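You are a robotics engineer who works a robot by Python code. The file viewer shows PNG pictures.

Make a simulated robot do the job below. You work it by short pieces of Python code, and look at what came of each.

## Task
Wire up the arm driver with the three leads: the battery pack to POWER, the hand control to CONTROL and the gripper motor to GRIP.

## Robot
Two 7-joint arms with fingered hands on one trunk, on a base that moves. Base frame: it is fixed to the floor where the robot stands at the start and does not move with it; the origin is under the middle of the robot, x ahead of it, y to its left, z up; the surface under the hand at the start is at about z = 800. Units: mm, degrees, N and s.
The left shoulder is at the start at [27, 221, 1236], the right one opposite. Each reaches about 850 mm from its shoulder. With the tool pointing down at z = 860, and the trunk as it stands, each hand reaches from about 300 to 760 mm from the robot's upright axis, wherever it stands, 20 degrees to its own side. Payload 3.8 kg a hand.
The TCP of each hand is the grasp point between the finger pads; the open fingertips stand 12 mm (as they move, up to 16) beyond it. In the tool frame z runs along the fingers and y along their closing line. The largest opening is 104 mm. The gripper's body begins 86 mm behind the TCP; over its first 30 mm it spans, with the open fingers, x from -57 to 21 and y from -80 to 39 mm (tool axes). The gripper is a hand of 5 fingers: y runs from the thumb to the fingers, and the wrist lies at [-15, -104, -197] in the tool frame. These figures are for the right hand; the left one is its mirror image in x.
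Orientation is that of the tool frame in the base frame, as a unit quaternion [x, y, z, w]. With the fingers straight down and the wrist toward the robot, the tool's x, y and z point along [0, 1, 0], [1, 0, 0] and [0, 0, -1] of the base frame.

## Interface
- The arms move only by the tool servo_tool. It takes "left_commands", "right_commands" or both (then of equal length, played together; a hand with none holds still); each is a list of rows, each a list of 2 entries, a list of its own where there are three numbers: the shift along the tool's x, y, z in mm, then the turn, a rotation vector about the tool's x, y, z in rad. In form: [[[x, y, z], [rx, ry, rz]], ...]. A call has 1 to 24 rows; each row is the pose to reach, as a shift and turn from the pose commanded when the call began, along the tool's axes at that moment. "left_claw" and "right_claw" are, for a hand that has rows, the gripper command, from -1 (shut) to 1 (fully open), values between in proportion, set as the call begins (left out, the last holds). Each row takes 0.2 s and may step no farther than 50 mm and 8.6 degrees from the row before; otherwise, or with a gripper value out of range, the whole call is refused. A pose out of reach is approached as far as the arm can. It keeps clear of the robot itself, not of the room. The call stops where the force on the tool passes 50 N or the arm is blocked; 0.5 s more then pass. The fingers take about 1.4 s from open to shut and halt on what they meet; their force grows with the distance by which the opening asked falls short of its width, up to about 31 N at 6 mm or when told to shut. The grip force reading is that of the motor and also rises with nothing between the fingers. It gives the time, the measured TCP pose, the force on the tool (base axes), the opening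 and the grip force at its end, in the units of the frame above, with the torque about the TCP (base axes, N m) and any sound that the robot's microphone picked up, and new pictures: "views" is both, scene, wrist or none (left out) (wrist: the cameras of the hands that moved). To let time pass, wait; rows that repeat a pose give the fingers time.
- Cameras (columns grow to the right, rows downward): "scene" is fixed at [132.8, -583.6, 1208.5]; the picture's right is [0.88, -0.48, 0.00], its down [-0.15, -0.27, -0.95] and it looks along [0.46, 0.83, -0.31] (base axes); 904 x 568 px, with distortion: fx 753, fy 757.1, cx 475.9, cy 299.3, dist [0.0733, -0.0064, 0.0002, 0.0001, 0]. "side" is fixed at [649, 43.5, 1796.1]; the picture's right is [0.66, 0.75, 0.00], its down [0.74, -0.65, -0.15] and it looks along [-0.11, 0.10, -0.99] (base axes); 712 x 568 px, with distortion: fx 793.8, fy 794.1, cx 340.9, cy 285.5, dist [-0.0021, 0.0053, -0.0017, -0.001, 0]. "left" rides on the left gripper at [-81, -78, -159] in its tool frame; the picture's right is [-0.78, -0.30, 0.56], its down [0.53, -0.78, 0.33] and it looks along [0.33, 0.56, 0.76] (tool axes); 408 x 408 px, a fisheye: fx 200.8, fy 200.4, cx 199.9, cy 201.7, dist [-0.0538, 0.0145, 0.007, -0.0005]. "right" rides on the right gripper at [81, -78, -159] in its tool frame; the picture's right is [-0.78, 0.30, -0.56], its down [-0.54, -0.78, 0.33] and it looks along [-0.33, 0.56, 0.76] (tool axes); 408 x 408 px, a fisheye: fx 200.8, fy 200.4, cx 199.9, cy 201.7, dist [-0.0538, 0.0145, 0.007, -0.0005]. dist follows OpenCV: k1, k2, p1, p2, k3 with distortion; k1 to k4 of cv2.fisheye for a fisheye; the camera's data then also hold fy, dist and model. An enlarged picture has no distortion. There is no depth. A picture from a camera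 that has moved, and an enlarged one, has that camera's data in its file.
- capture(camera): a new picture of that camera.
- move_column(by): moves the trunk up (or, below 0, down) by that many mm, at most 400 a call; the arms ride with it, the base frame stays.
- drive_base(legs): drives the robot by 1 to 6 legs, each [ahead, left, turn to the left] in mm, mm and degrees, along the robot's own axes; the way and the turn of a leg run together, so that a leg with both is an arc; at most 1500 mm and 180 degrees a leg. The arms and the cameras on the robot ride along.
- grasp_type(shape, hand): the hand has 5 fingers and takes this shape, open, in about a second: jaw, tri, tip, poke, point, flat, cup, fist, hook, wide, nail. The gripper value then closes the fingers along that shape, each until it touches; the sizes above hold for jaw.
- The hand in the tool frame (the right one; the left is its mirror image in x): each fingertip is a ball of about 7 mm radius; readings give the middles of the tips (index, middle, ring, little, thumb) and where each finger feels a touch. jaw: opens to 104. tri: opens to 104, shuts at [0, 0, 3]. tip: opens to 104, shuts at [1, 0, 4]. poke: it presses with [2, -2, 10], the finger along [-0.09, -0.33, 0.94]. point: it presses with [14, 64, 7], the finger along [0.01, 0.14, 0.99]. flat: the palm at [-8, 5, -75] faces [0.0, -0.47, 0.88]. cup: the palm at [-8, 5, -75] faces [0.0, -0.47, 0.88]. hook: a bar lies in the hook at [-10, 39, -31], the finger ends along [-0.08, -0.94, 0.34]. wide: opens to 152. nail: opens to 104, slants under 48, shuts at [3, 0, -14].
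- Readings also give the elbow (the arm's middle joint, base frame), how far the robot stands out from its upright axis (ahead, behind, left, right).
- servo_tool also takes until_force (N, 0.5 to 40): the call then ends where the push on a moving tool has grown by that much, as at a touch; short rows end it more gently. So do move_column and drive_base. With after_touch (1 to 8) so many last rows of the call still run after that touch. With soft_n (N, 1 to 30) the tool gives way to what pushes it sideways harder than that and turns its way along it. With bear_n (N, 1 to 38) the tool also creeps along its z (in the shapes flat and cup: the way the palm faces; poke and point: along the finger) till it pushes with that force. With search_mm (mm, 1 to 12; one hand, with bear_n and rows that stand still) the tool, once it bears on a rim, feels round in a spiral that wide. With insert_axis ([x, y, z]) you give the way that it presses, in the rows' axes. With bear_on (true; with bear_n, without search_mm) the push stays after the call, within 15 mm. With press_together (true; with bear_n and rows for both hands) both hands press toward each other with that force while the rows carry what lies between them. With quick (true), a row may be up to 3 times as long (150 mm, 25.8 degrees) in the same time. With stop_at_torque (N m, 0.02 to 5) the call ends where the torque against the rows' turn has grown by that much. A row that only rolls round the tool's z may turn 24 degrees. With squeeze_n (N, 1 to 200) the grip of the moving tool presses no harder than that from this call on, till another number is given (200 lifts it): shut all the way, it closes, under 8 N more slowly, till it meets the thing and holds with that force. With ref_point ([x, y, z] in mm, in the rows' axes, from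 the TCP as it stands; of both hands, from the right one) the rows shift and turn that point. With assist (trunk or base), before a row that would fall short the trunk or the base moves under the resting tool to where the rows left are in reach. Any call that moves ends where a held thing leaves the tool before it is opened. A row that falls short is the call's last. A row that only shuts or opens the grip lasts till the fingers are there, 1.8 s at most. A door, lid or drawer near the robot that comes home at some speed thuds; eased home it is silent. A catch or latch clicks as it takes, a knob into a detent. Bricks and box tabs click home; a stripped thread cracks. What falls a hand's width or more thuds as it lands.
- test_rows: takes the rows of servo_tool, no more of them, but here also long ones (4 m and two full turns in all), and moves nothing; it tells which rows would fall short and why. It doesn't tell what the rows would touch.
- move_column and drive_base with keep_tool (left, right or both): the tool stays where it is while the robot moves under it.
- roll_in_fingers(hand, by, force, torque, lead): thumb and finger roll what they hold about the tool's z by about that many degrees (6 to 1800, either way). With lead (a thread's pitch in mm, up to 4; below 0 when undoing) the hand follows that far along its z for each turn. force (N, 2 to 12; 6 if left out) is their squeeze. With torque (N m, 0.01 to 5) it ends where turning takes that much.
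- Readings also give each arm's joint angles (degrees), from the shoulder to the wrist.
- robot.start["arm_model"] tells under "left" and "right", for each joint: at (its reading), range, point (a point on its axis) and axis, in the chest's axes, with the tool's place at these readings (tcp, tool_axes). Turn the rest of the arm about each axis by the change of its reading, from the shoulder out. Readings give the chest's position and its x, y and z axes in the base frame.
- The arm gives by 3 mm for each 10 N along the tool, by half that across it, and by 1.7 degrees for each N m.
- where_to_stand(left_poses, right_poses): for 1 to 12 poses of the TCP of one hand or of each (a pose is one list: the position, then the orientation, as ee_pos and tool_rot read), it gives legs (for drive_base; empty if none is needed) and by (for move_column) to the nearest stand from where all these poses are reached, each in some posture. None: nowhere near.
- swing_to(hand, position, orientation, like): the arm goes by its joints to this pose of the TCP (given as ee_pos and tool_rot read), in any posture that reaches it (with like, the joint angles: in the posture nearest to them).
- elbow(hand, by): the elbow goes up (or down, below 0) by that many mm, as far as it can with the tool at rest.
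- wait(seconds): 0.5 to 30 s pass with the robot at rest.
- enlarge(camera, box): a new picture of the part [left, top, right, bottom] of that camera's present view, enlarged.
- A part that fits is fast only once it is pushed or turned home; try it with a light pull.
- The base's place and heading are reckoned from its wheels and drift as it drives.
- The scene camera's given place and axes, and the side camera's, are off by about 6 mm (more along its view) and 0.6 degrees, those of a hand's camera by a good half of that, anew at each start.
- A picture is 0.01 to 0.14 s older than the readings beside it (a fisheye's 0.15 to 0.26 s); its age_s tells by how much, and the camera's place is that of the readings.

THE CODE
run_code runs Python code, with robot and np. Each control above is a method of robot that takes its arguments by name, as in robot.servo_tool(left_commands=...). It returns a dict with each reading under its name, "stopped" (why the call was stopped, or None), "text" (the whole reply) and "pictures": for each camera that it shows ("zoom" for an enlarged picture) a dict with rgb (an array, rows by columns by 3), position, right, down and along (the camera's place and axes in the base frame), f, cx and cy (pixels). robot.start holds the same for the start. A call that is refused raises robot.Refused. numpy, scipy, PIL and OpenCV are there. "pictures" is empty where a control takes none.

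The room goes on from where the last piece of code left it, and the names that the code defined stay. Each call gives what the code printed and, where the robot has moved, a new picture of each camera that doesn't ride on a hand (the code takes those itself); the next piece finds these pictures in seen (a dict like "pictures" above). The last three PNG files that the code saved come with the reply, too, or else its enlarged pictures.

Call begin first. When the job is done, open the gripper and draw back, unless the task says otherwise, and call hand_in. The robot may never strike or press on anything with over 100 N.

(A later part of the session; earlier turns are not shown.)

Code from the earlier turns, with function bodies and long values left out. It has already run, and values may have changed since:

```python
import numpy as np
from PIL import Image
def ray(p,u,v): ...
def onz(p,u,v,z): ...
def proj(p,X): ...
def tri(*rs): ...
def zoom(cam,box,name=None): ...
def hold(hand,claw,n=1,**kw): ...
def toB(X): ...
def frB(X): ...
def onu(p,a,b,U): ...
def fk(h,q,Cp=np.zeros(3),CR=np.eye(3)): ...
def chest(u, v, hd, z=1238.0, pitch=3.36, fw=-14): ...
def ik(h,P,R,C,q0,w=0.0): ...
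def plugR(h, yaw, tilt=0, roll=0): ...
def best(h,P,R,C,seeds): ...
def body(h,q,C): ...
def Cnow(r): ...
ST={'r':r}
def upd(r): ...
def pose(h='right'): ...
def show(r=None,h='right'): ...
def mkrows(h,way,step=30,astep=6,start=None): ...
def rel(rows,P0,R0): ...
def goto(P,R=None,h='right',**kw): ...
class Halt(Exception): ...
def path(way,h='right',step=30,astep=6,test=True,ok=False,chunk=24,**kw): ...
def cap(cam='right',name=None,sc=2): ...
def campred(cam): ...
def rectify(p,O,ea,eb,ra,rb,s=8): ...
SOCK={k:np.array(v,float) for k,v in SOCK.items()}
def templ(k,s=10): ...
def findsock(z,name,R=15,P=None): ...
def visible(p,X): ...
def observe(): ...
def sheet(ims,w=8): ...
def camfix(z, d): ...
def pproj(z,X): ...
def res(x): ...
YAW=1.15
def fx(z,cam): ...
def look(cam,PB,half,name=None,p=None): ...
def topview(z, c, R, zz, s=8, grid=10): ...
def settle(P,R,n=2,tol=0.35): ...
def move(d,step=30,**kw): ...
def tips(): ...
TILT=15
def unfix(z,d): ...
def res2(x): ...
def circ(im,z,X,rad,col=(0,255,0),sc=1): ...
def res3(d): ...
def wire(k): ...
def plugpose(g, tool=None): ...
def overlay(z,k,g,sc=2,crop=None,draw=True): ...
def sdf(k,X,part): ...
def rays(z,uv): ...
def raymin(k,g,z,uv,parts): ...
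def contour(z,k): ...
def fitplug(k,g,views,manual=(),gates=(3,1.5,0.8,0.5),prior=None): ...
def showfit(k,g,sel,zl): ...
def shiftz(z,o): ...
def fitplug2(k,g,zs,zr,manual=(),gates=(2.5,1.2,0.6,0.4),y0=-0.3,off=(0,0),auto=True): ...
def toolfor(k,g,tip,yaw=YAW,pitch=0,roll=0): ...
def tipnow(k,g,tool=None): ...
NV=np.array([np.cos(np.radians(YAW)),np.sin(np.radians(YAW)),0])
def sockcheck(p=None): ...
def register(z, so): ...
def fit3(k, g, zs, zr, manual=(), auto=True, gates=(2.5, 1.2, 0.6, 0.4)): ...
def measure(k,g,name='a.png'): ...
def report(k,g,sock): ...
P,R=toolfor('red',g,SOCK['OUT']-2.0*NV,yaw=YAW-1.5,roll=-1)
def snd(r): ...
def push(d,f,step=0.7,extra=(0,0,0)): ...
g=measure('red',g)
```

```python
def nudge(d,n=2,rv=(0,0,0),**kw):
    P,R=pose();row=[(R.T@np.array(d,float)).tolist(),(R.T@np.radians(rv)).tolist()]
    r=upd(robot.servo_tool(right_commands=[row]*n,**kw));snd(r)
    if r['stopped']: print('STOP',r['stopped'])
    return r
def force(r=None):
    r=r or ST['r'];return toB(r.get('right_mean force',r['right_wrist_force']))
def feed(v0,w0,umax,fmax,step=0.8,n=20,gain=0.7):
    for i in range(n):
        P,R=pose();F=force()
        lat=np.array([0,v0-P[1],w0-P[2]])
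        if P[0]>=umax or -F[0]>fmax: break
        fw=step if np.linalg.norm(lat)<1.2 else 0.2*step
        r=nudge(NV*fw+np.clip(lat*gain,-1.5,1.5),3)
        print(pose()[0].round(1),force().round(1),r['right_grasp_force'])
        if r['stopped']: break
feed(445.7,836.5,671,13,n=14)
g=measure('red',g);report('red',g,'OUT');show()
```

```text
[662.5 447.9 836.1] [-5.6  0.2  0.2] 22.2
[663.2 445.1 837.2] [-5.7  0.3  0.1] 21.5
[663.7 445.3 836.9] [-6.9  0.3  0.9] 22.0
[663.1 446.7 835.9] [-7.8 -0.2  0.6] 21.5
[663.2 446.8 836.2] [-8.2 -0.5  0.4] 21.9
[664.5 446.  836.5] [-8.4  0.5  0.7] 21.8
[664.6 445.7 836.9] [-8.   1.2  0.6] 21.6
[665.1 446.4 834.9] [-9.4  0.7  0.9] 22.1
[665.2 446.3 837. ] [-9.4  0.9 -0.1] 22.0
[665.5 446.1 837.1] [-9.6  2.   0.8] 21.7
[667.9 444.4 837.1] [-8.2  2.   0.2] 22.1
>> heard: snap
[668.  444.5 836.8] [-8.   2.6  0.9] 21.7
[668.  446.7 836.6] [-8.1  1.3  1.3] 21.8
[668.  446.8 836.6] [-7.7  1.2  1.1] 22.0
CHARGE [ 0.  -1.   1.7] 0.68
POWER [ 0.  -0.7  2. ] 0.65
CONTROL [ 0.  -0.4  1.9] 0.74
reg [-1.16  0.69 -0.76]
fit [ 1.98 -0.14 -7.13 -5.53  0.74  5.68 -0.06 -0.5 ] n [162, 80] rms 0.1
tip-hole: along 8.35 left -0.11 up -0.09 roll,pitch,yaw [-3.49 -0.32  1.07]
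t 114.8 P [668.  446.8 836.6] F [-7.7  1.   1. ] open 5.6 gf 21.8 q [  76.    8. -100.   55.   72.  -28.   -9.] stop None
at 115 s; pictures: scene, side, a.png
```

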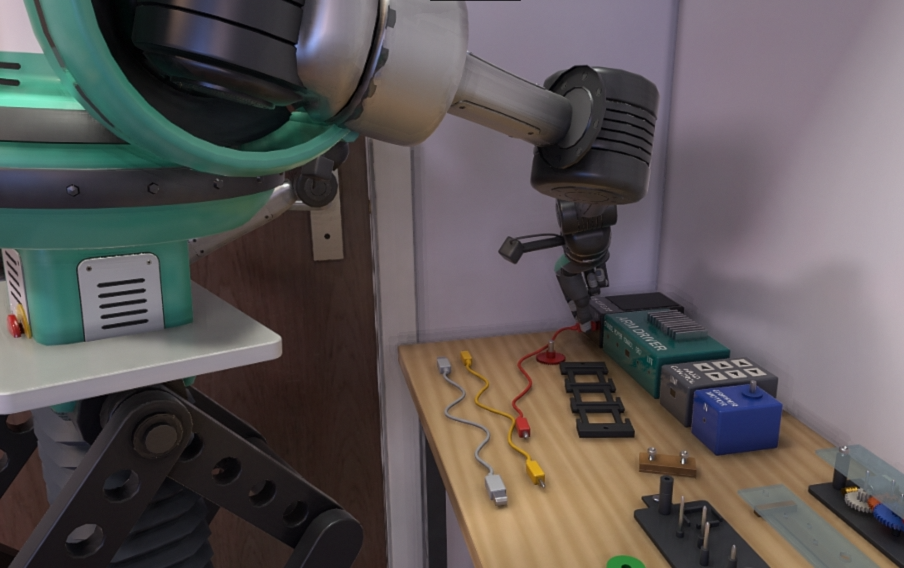

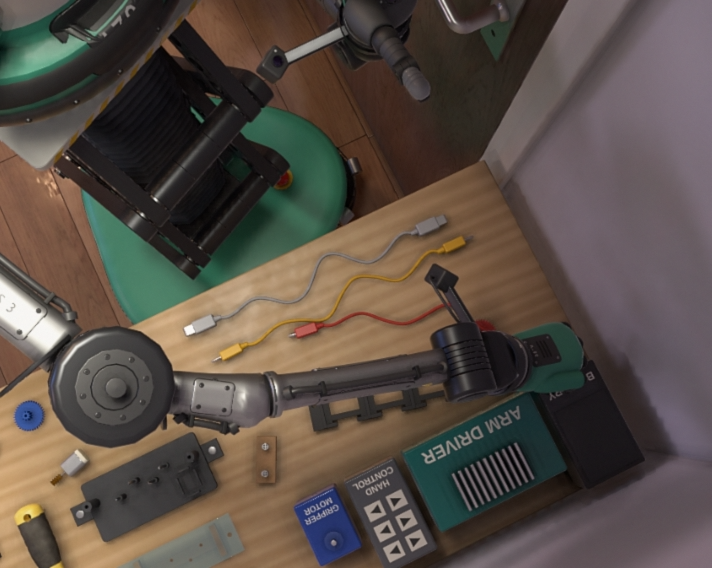

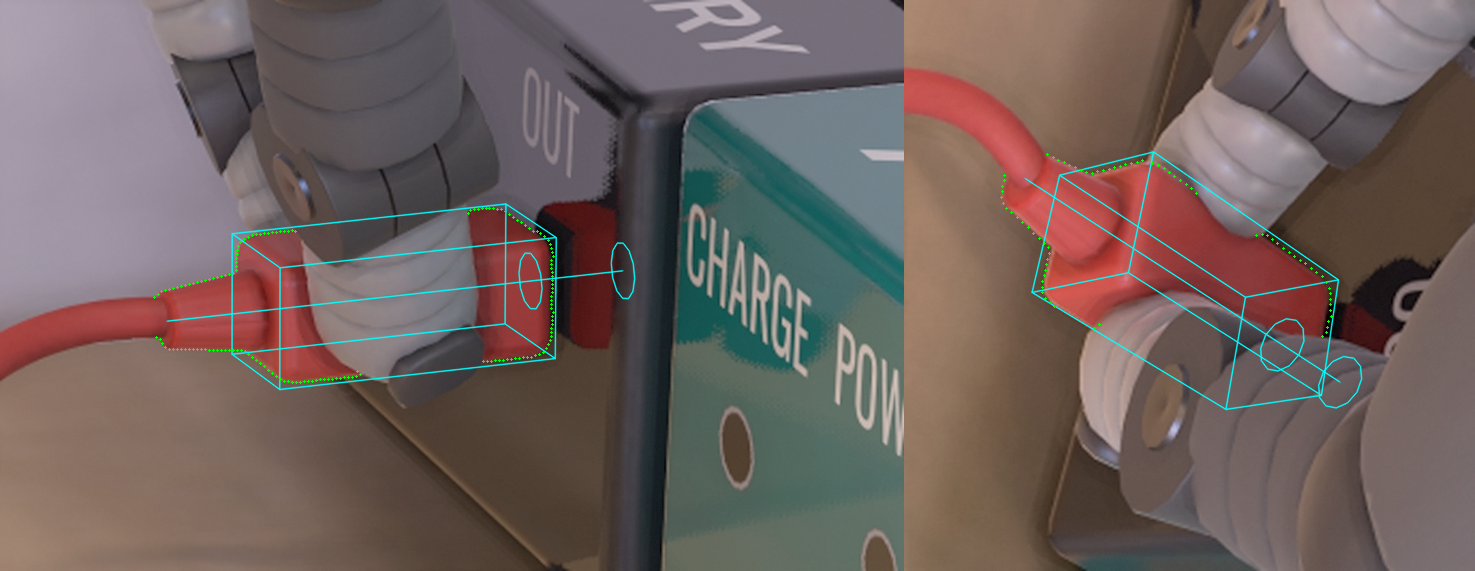

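```python
feed(446.6,836.6,671,13.5,step=1.0,n=10)
g=measure('red',g);report('red',g,'OUT');show()
```

```text
[668.8 444.8 836.6] [-8.2  2.   0.1] 21.4
[669.3 446.9 836.3] [-8.7  0.7  1.4] 22.0
[669.5 447.1 836.4] [-9.4 -0.5  2.4] 21.4
[669.8 447.  836.5] [-10.3   0.5   1.9] 22.3
[669.8 447.  836.5] [-10.8   0.8   1.5] 22.3
[669.5 446.3 836.8] [-12.1   0.7   1.8] 22.0
[669.9 446.6 836.9] [-14.3   0.1   1.7] 22.2
CHARGE [ 0.  -0.8  1.6] 0.7
POWER [ 0.  -0.7  2.1] 0.7
CONTROL [ 0.  -0.6  1.8] 0.78
reg [-0.67  0.71 -1.16]
fit [-0.3   2.17 -7.33 -4.92  1.43  5.16 -0.21 -0.51] n [127, 71] rms 0.1
tip-hole: along 9.71 left 0.43 up -0.38 roll,pitch,yaw [-2.82  0.75  0.84]
t 120.2 P [671.5 445.  836.9] F [-14.5  -0.3   2.2] open 5.5 gf 22.0 q [  75.    8. -100.   53.   74.  -28.  -12.] stop None
at 120 s; pictures: scene, side, a.png
```

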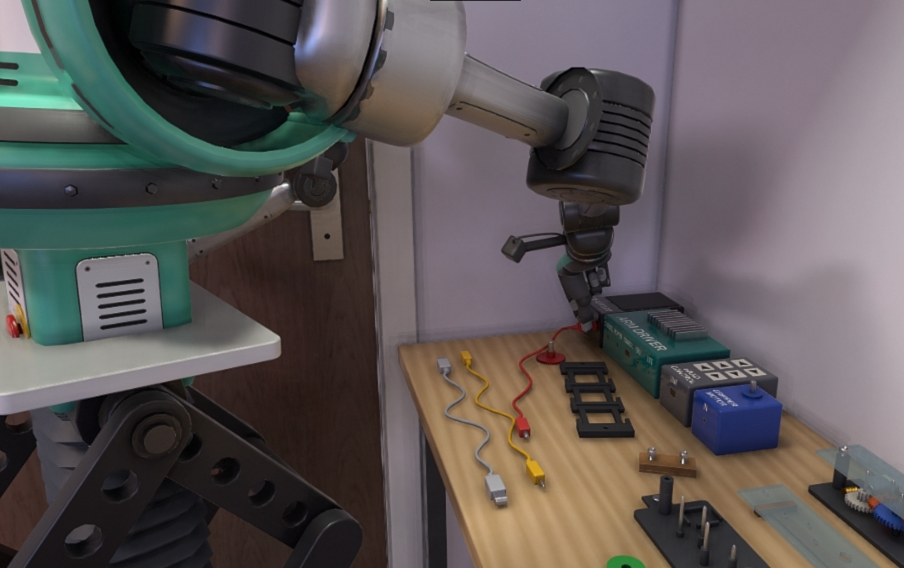

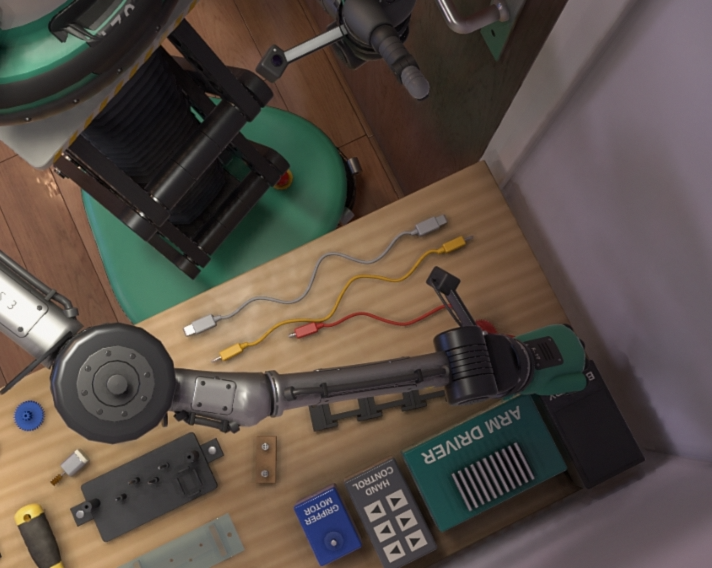

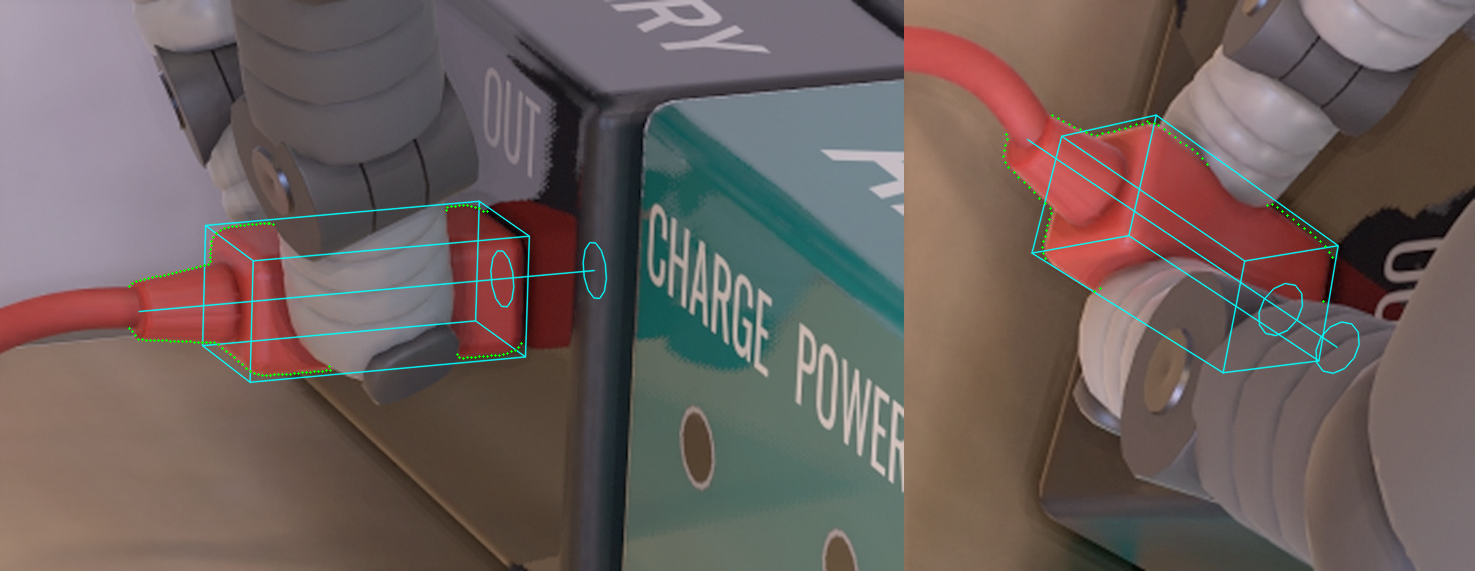

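```python
def unload(target=0,n=14):
    for i in range(n):
        F=force();e=F-np.array([target,0,0])
        if abs(e[0])<0.8 and abs(e[1])<1 and abs(e[2])<1: break
        d=np.clip(e*np.array([0.4,0.3,0.25]),-2,2);d[1]+=-0.45*d[0]
        r=nudge(d,3);print(pose()[0].round(1),force().round(1))
        if r['stopped']: break
unload(0);unload(2.0,5);g=measure('red',g);report('red',g,'OUT');unload(0,4)
r=upd(hold('right',-0.62,4));show()
move([-6,0,40],step=8);show()
z=look('scene',SOCK['OUT']-[20,0,0],35,'b.png')
```

```text
[671.3 445.  837. ] [-12.4  -0.4   0.7]
[671.  446.8 837.4] [-9.3 -0.8  0.5]
[670.7 446.7 837.3] [-7.4 -1.2  0.6]
[670.4 446.3 837.3] [-4.7 -0.6  1.1]
[669.9 446.5 837.4] [-2.6 -1.7 -0.5]
[669.1 446.2 836.6] [-1.2 -2.6 -0.6]
[668.2 447.  836.1] [-0.9 -0.4 -0. ]
[668.3 446.9 836. ] [-0.8  0.7 -0.1]
[667.9 447.1 836.2] [ 1.2  0.3 -1.1]
[667.9 446.7 836.1] [ 1.4 -1.  -1.9]
[668.1 446.4 836.6] [ 0.3  0.3 -0.7]
[668.  446.6 836.4] [-0.6  0.5  0.3]
[667.3 447.4 836.9] [ 1.4 -0.4  0.8]
CHARGE [ 0.  -0.6 -0.2] 0.73
POWER [ 0.  -0.7  0.2] 0.7
CONTROL [ 0.  -0.8  0.1] 0.81
reg [ 0.24  0.71 -0.26]
fit [ 3.19  1.28 -7.72 -4.35  0.7   7.37 -0.33 -0.5 ] n [140, 72] rms 0.1
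tip-hole: along 9.41 left 0.84 up -0.32 roll,pitch,yaw [-2.4  -0.54  2.39]
[667.2 446.3 836.4] [ 1.4 -0.9  0.9]
[668.1 445.6 836.1] [ 0.1  0.4 -0.9]
t 136.4 P [668.7 446.6 837.1] F [-0.4  0.4 -0.4] open 21.6 gf 0.0 q [  75.    9. -100.   55.   70.  -29.   -8.] stop None
t 137.9 P [664.9 445.1 877.4] F [-0.3 -0.2 -0.7] open 21.6 gf 0.1 q [  80.   12. -100.   63.   69.  -32.   -2.] stop None
at 138 s; pictures: scene, side, a.png, b.png
```

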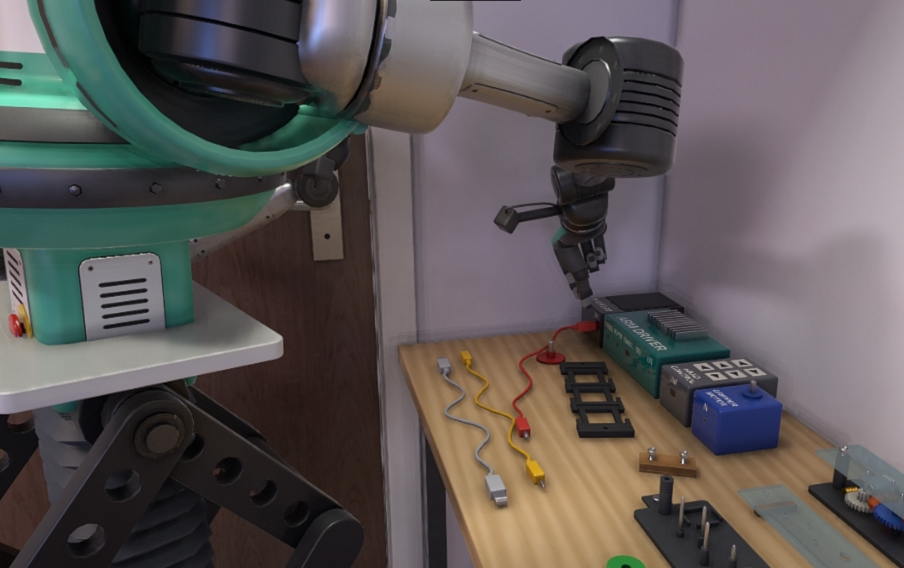

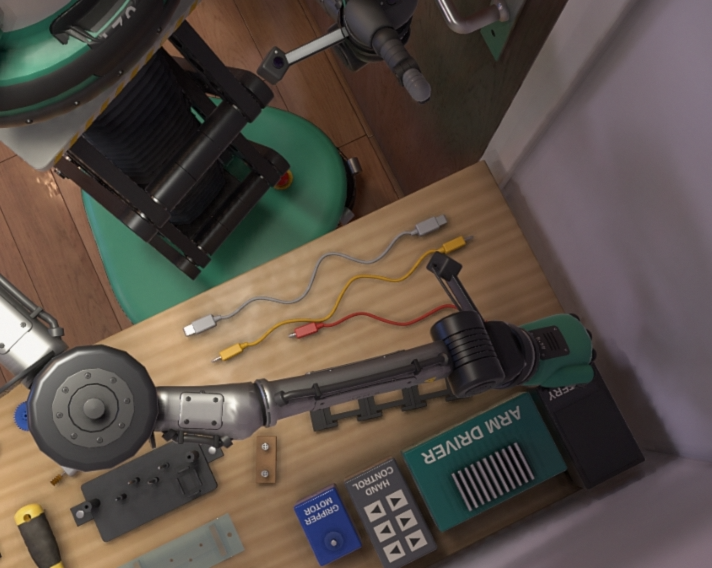

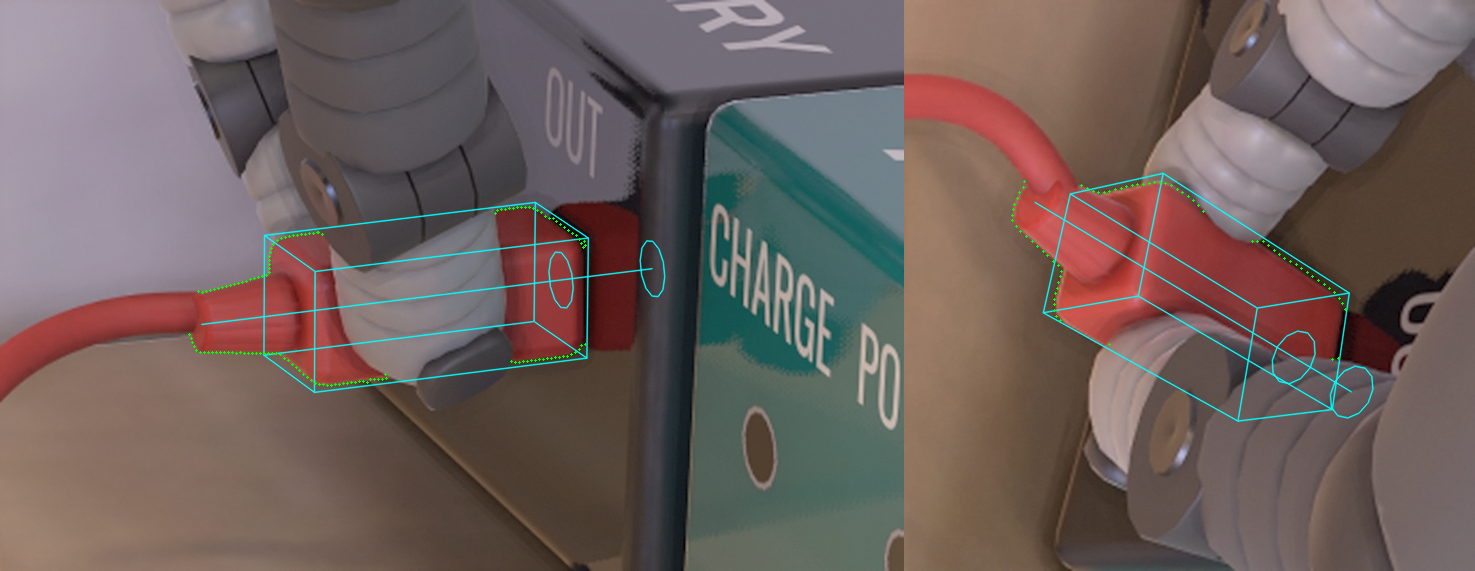

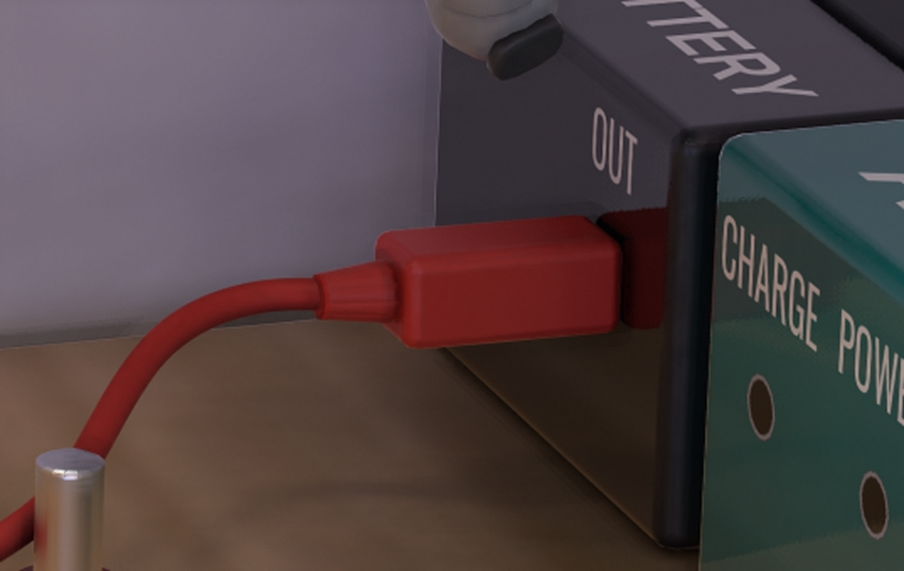

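```python
path([([620,380,910],plugR('right',-10,TILT)),([505,175,860],plugR('right',-90,TILT))],chunk=12);show();print(toB(ST['r']['right_elbow']))
upd(robot.wait(seconds=0.5))
p=cap('right','b.png')
z=look('right',[505,205,806],40,None,p)
Image.fromarray(np.concatenate([topview(z,[505,205],35,812,10),topview(z,[505,205],35,801.8,10)],1)).save('a.png')
```

```text
t 142.3 P [502.3 176.4 858.2] F [ 0.1 -0.8  0.3] open 21.6 gf 0.1 q [  64.   34.  -98.  121.   28. -111.  108.] stop None
[ 521.36  -88.76 1107.8 ]
at 143 s; pictures: scene, side, b.png, a.png
```

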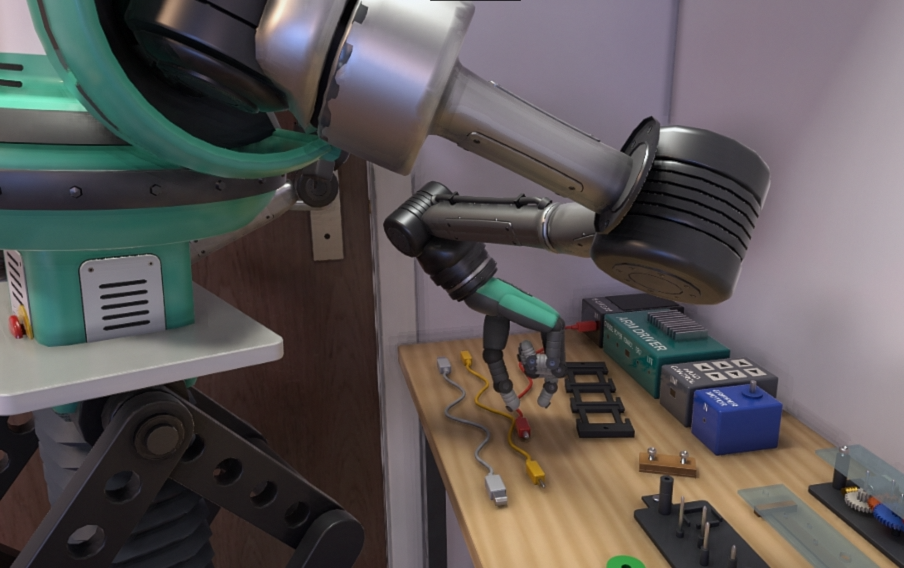

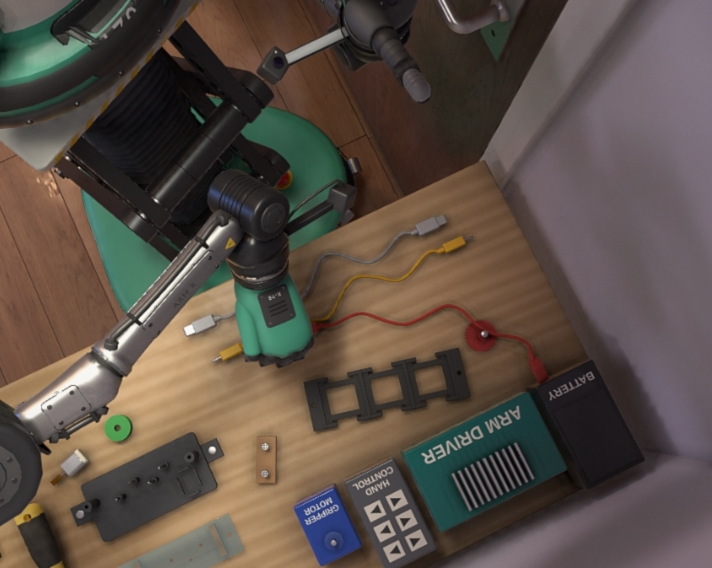

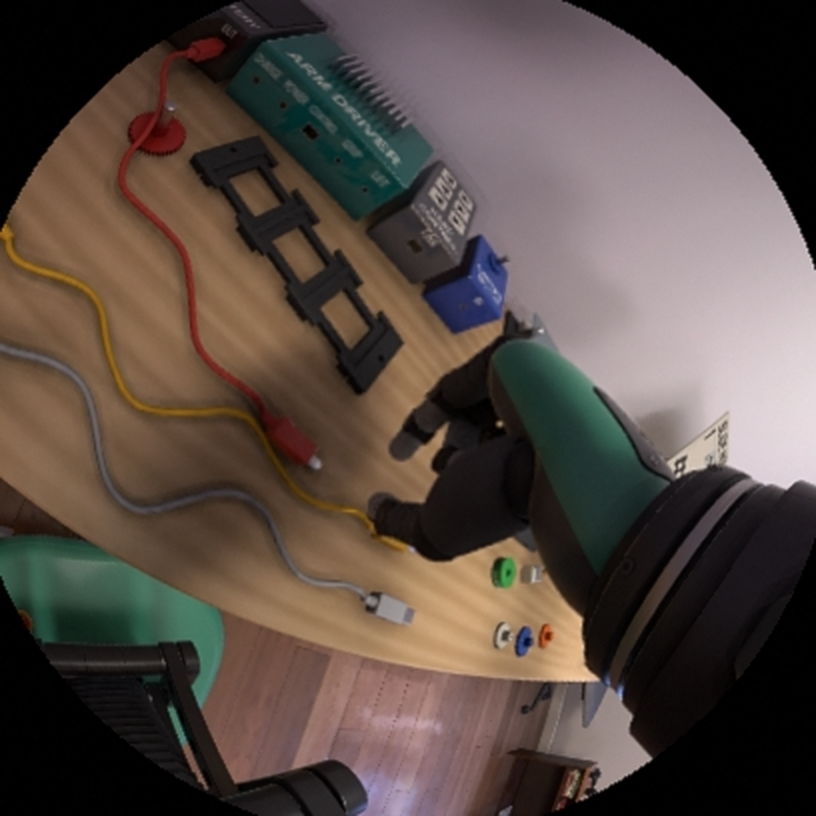

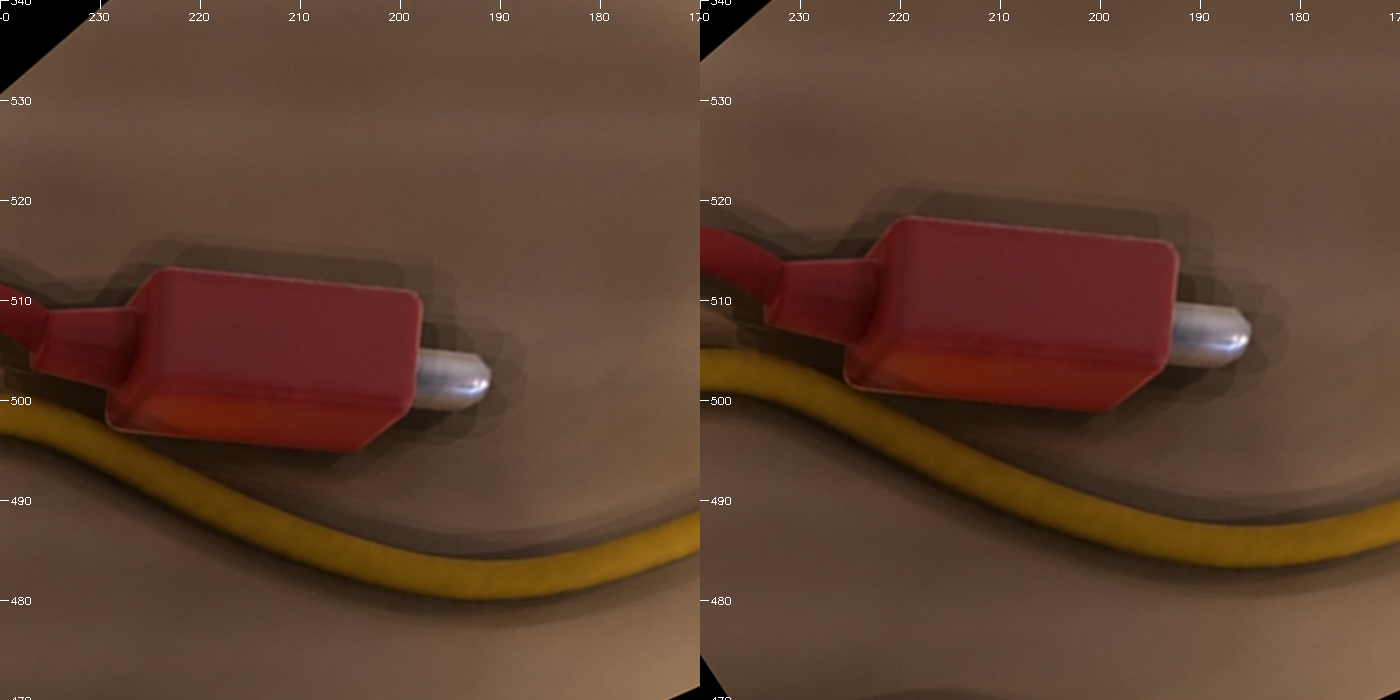

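```python
Rg=plugR('right',-95.5,TILT)
r=upd(robot.elbow(hand='right',by=40));show()
goto([514,177,835],Rg);show();print(ST['r']['right_fingertips'])
r=goto([514,177,813],Rg,step=3,until_force=3,ok=True);show();print(tips())
z=look('scene',[505,200,812],40,'a.png')
z=look('right',[505,200,808],40,'b.png')
```

```text
t 143.7 P [502.2 176.5 858.2] F [-0.5 -0.2 -0.2] open 21.6 gf 0.1 q [  75.   32. -108.  121.   37. -106.  116.] stop None
t 144.4 P [515.7 175.3 835.3] F [ 0.3  0.3 -0.4] open 21.6 gf 0.1 q [  72.   31. -107.  115.   37. -105.  118.] stop None
[[1.0, 16.6, 3.8], [-9.1, -4.1, -46.9], [-25.7, -6.5, -56.1], [-36.4, -9.6, -62.2], [0.7, -17.5, 2.5]]
t 146.3 P [513.6 176.6 813.6] F [ 1.  -0.   0.6] open 21.6 gf 0.0 q [  71.   29. -110.  112.   35. -103.  119.] stop None
[[530.14 175.02 809.78]
 [496.17 178.19 810.89]]
at 146 s; pictures: scene, side, a.png, b.png
```

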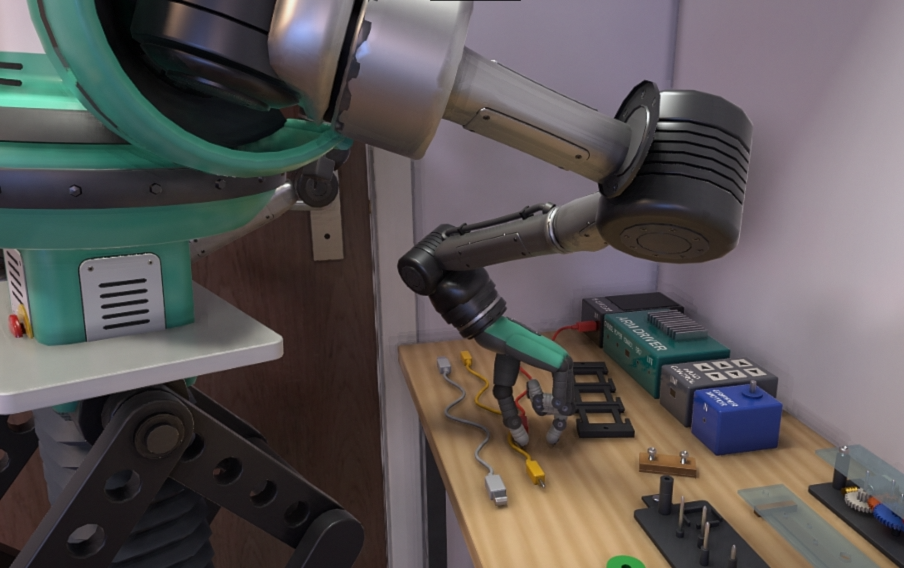

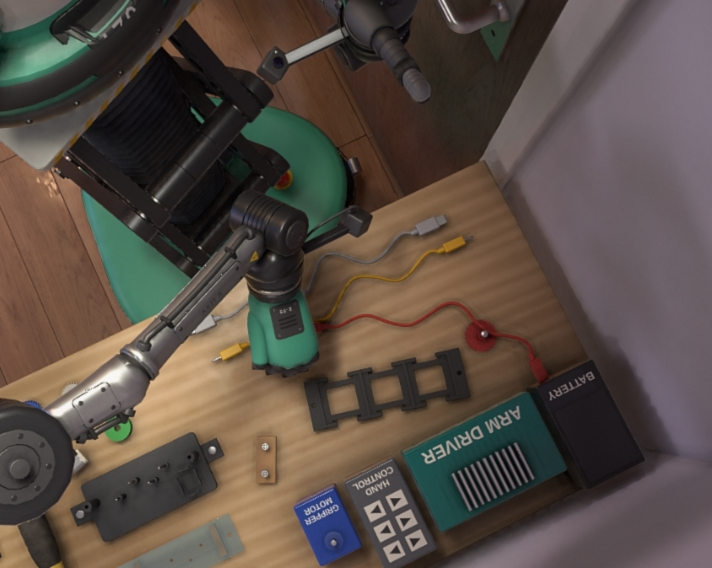

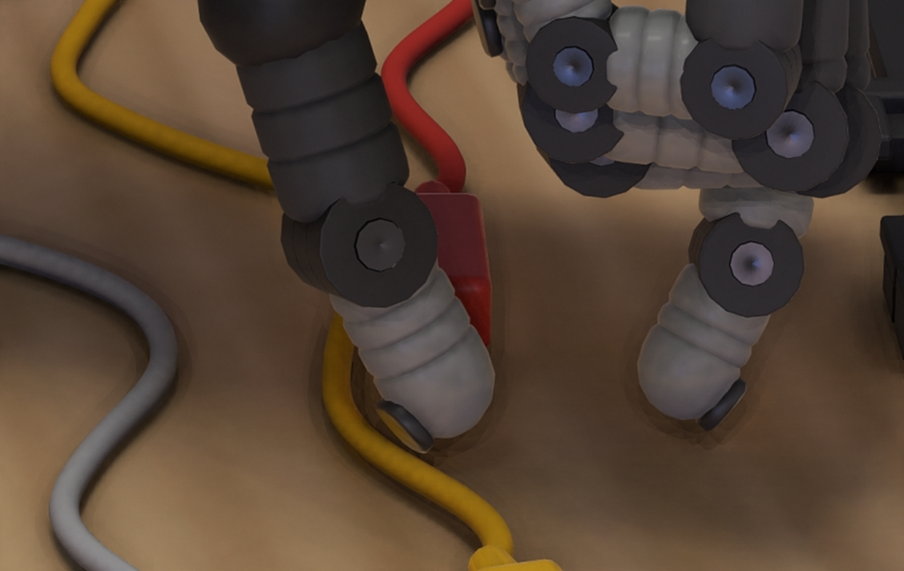

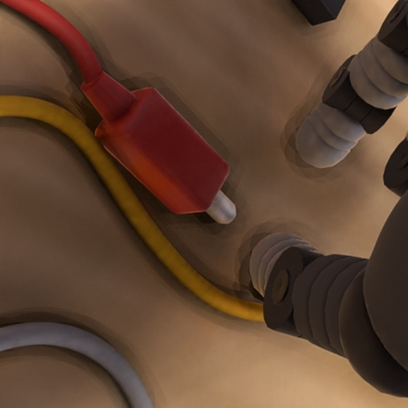

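```python
r=path([([506,186,813],Rg),([506.5,214.5,813],Rg)],step=2.5,until_force=6,ok=True);show();print(tips(),r.get('right_touch'))
z=look('scene',[505,205,812],40,'a.png')
z=look('right',[505,210,808],35,'b.png')
```

```text
t 150.0 P [506.3 214.2 812.4] F [ 0.4 -0.4  3.8] open 20.0 gf 0.0 q [  70.   22. -108.  106.   38. -104.  119.] stop None
[[522.85 211.04 808.2 ]
 [488.87 215.96 809.86]] [[2.7, 18.8, 11.7], None, None, None, None]
at 150 s; pictures: scene, side, a.png, b.png
```

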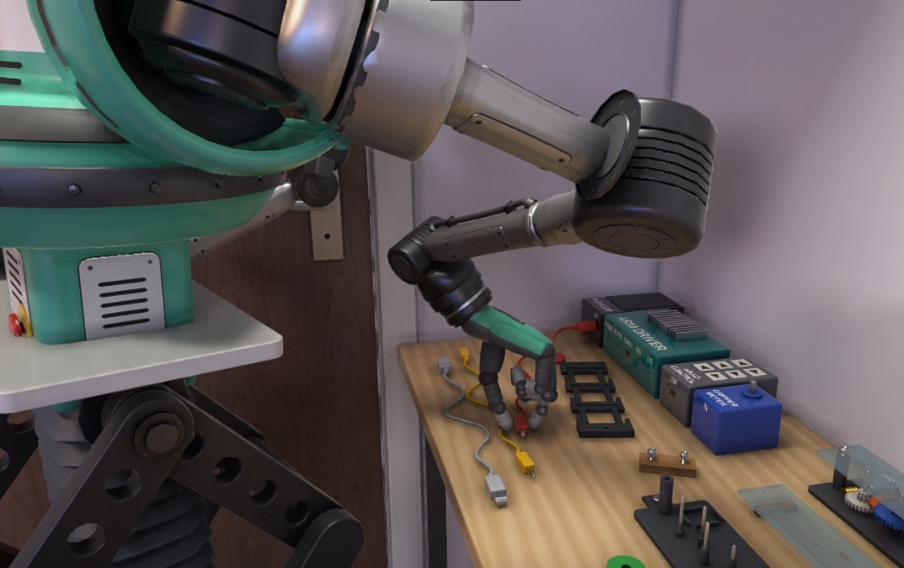

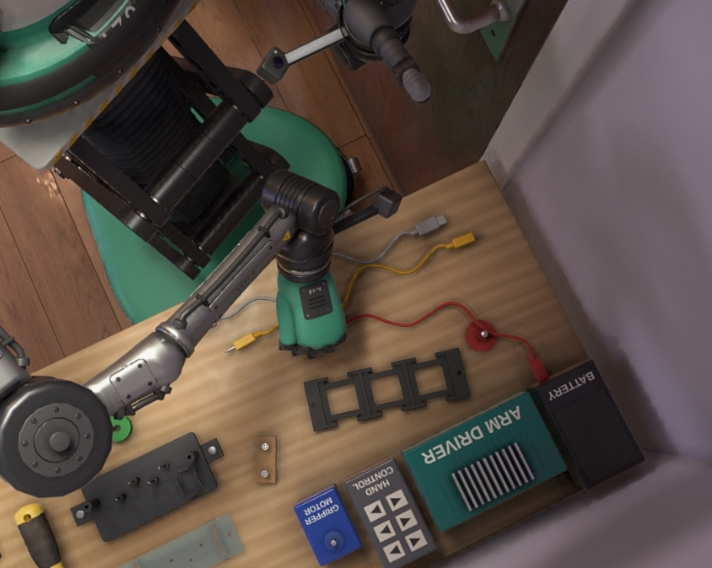

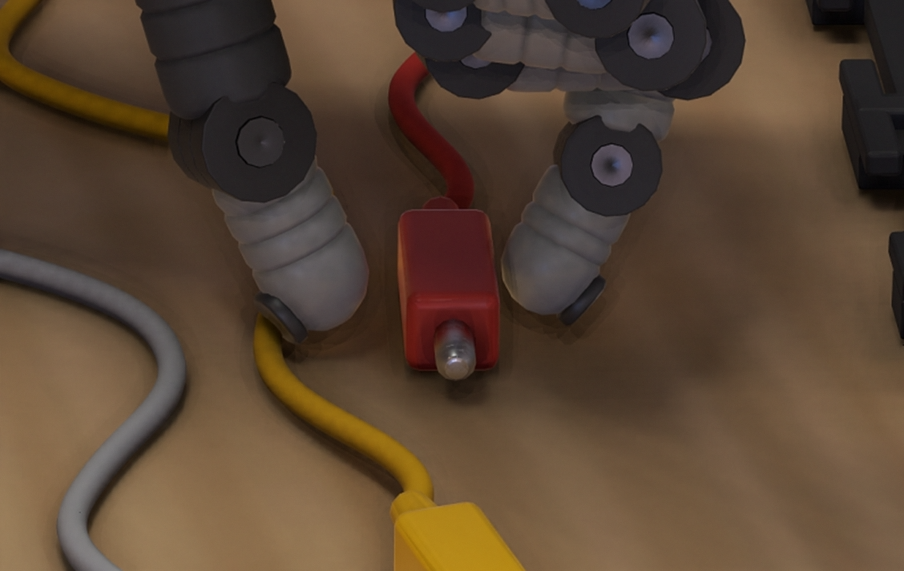

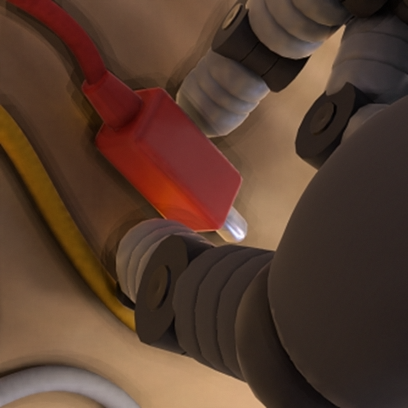

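```python
nudge([1.7,1.2,0.3],3);show()
r=upd(hold('right',-1,4,squeeze_n=22));show();print(r['right_fingertips'],r.get('right_touch'))
move([0,0,10],step=3);move([3,10,40],step=8);show();print(ST['r']['right_fingertips'],ST['r'].get('right_touch'))
z=look('scene',pose()[0],40,'a.png')
z=look('right',pose()[0],35,'b.png')
```

```text
t 150.7 P [507.8 217.7 813.4] F [ 0.  -0.3  1.2] open 20.0 gf 0.0 q [  70.   22. -108.  105.   38. -104.  119.] stop None
t 152.0 P [507.7 218.  813.3] F [0.4 0.  1.9] open 8.8 gf 10.0 q [  70.   22. -108.  105.   38. -104.  119.] stop None
[[1.7, 10.0, 3.3], [-9.5, -2.2, -52.5], [-24.7, -7.4, -60.1], [-36.0, -7.8, -66.0], [-3.0, -11.3, 2.4]] [[1.4, 6.1, 2.1], None, None, None, [-1.6, -6.5, 1.8]]
t 155.1 P [510.7 227.7 862.2] F [0.4 0.8 0.1] open 9.3 gf 9.7 q [  75.   22. -104.  109.   43. -108.  118.] stop None
[[0.9, 9.2, 4.1], [-8.7, -2.8, -59.3], [-25.8, -5.0, -65.3], [-36.5, -4.6, -70.6], [1.0, -11.6, 3.0]] [[0.9, 6.2, 4.5], None, None, None, [0.1, -6.9, 2.7]]
at 155 s; pictures: scene, side, a.png, b.png
```

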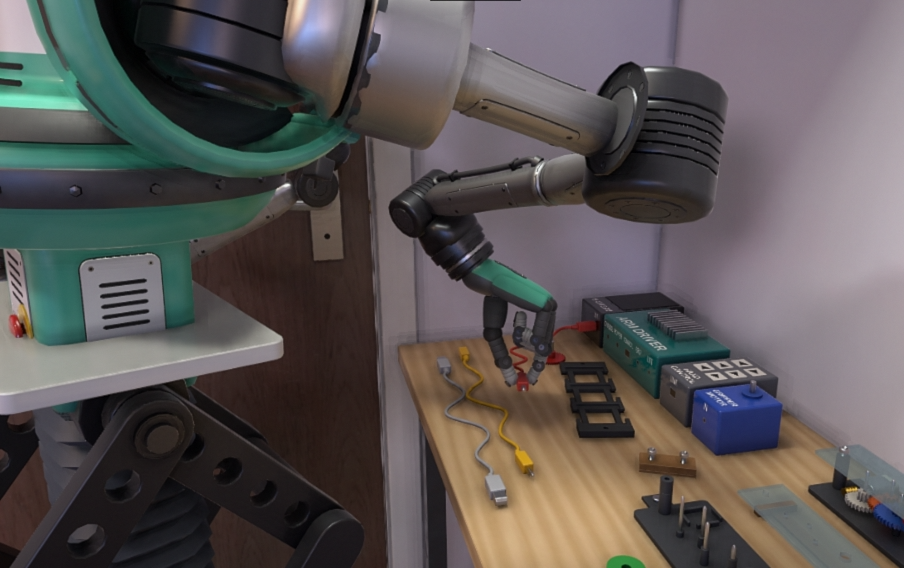

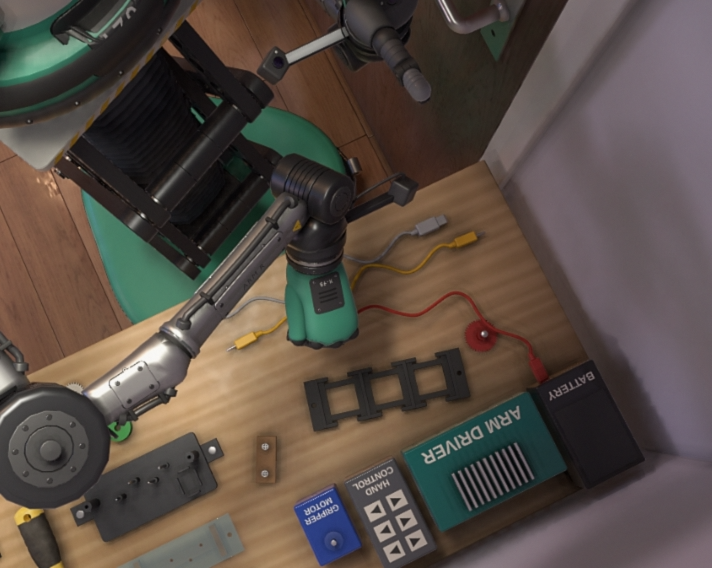

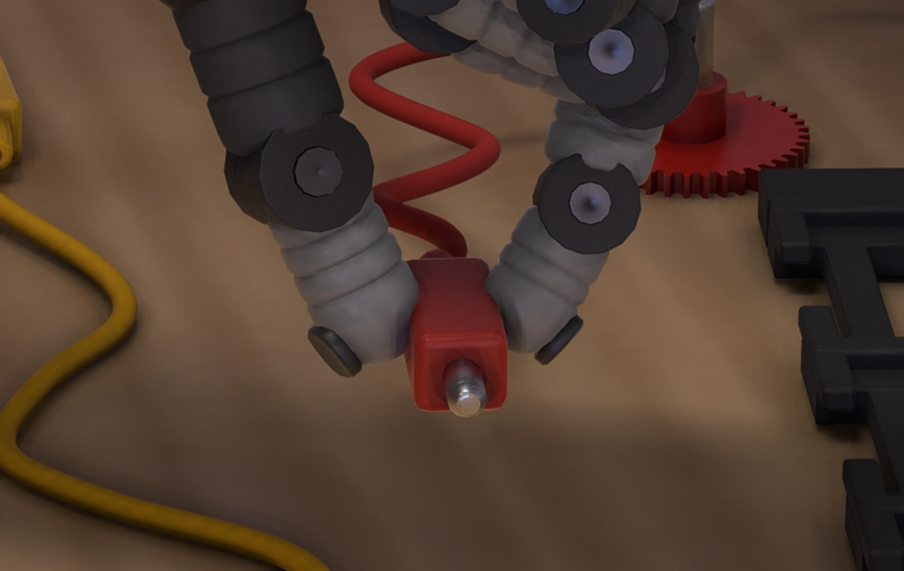

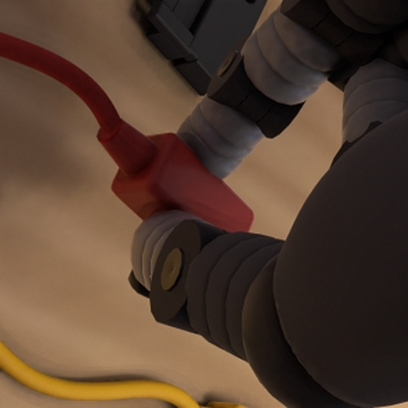

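```python
goto([575,265,880],plugR('right',-45,TILT),step=12,astep=4);show()
sc1=cap('side');Image.fromarray(sc1['rgb']).save('b.png')
goto([645,355,868],plugR('right',YAW,TILT),step=12,astep=4);show()
g=measure('red',np.array([3.5,0.5,-7,0,0,0.]));report('red',g,'POWER')
```

```text
t 158.3 P [575.2 264.8 880.6] F [ 0.1 -0.5 -0.2] open 10.1 gf 10.5 q [  89.   34. -114.  115.   32.  -69.   76.] stop None
t 161.5 P [645.3 354.9 868.1] F [0.8 0.  0.5] open 10.0 gf 9.8 q [  96.   23. -125.   84.   75.  -20.    6.] stop None
CONTROL [ 0.  -1.3 -1. ] 0.84
GRIP [ 0.  -1.2 -0.8] 0.76
LIFT [ 0.  -1.4 -0.6] 0.76
reg [0.26 1.34 0.5 ]
fit [ 1.62  0.99 -7.88 -2.5  -0.41 -1.53 -0.36 -0.03] n [142, 92] rms 0.1
tip-hole: along -15.98 left -12.60 up 31.02 roll,pitch,yaw [-2.75 -0.28 -1.76]
at 162 s; pictures: scene, side, b.png, a.png
```

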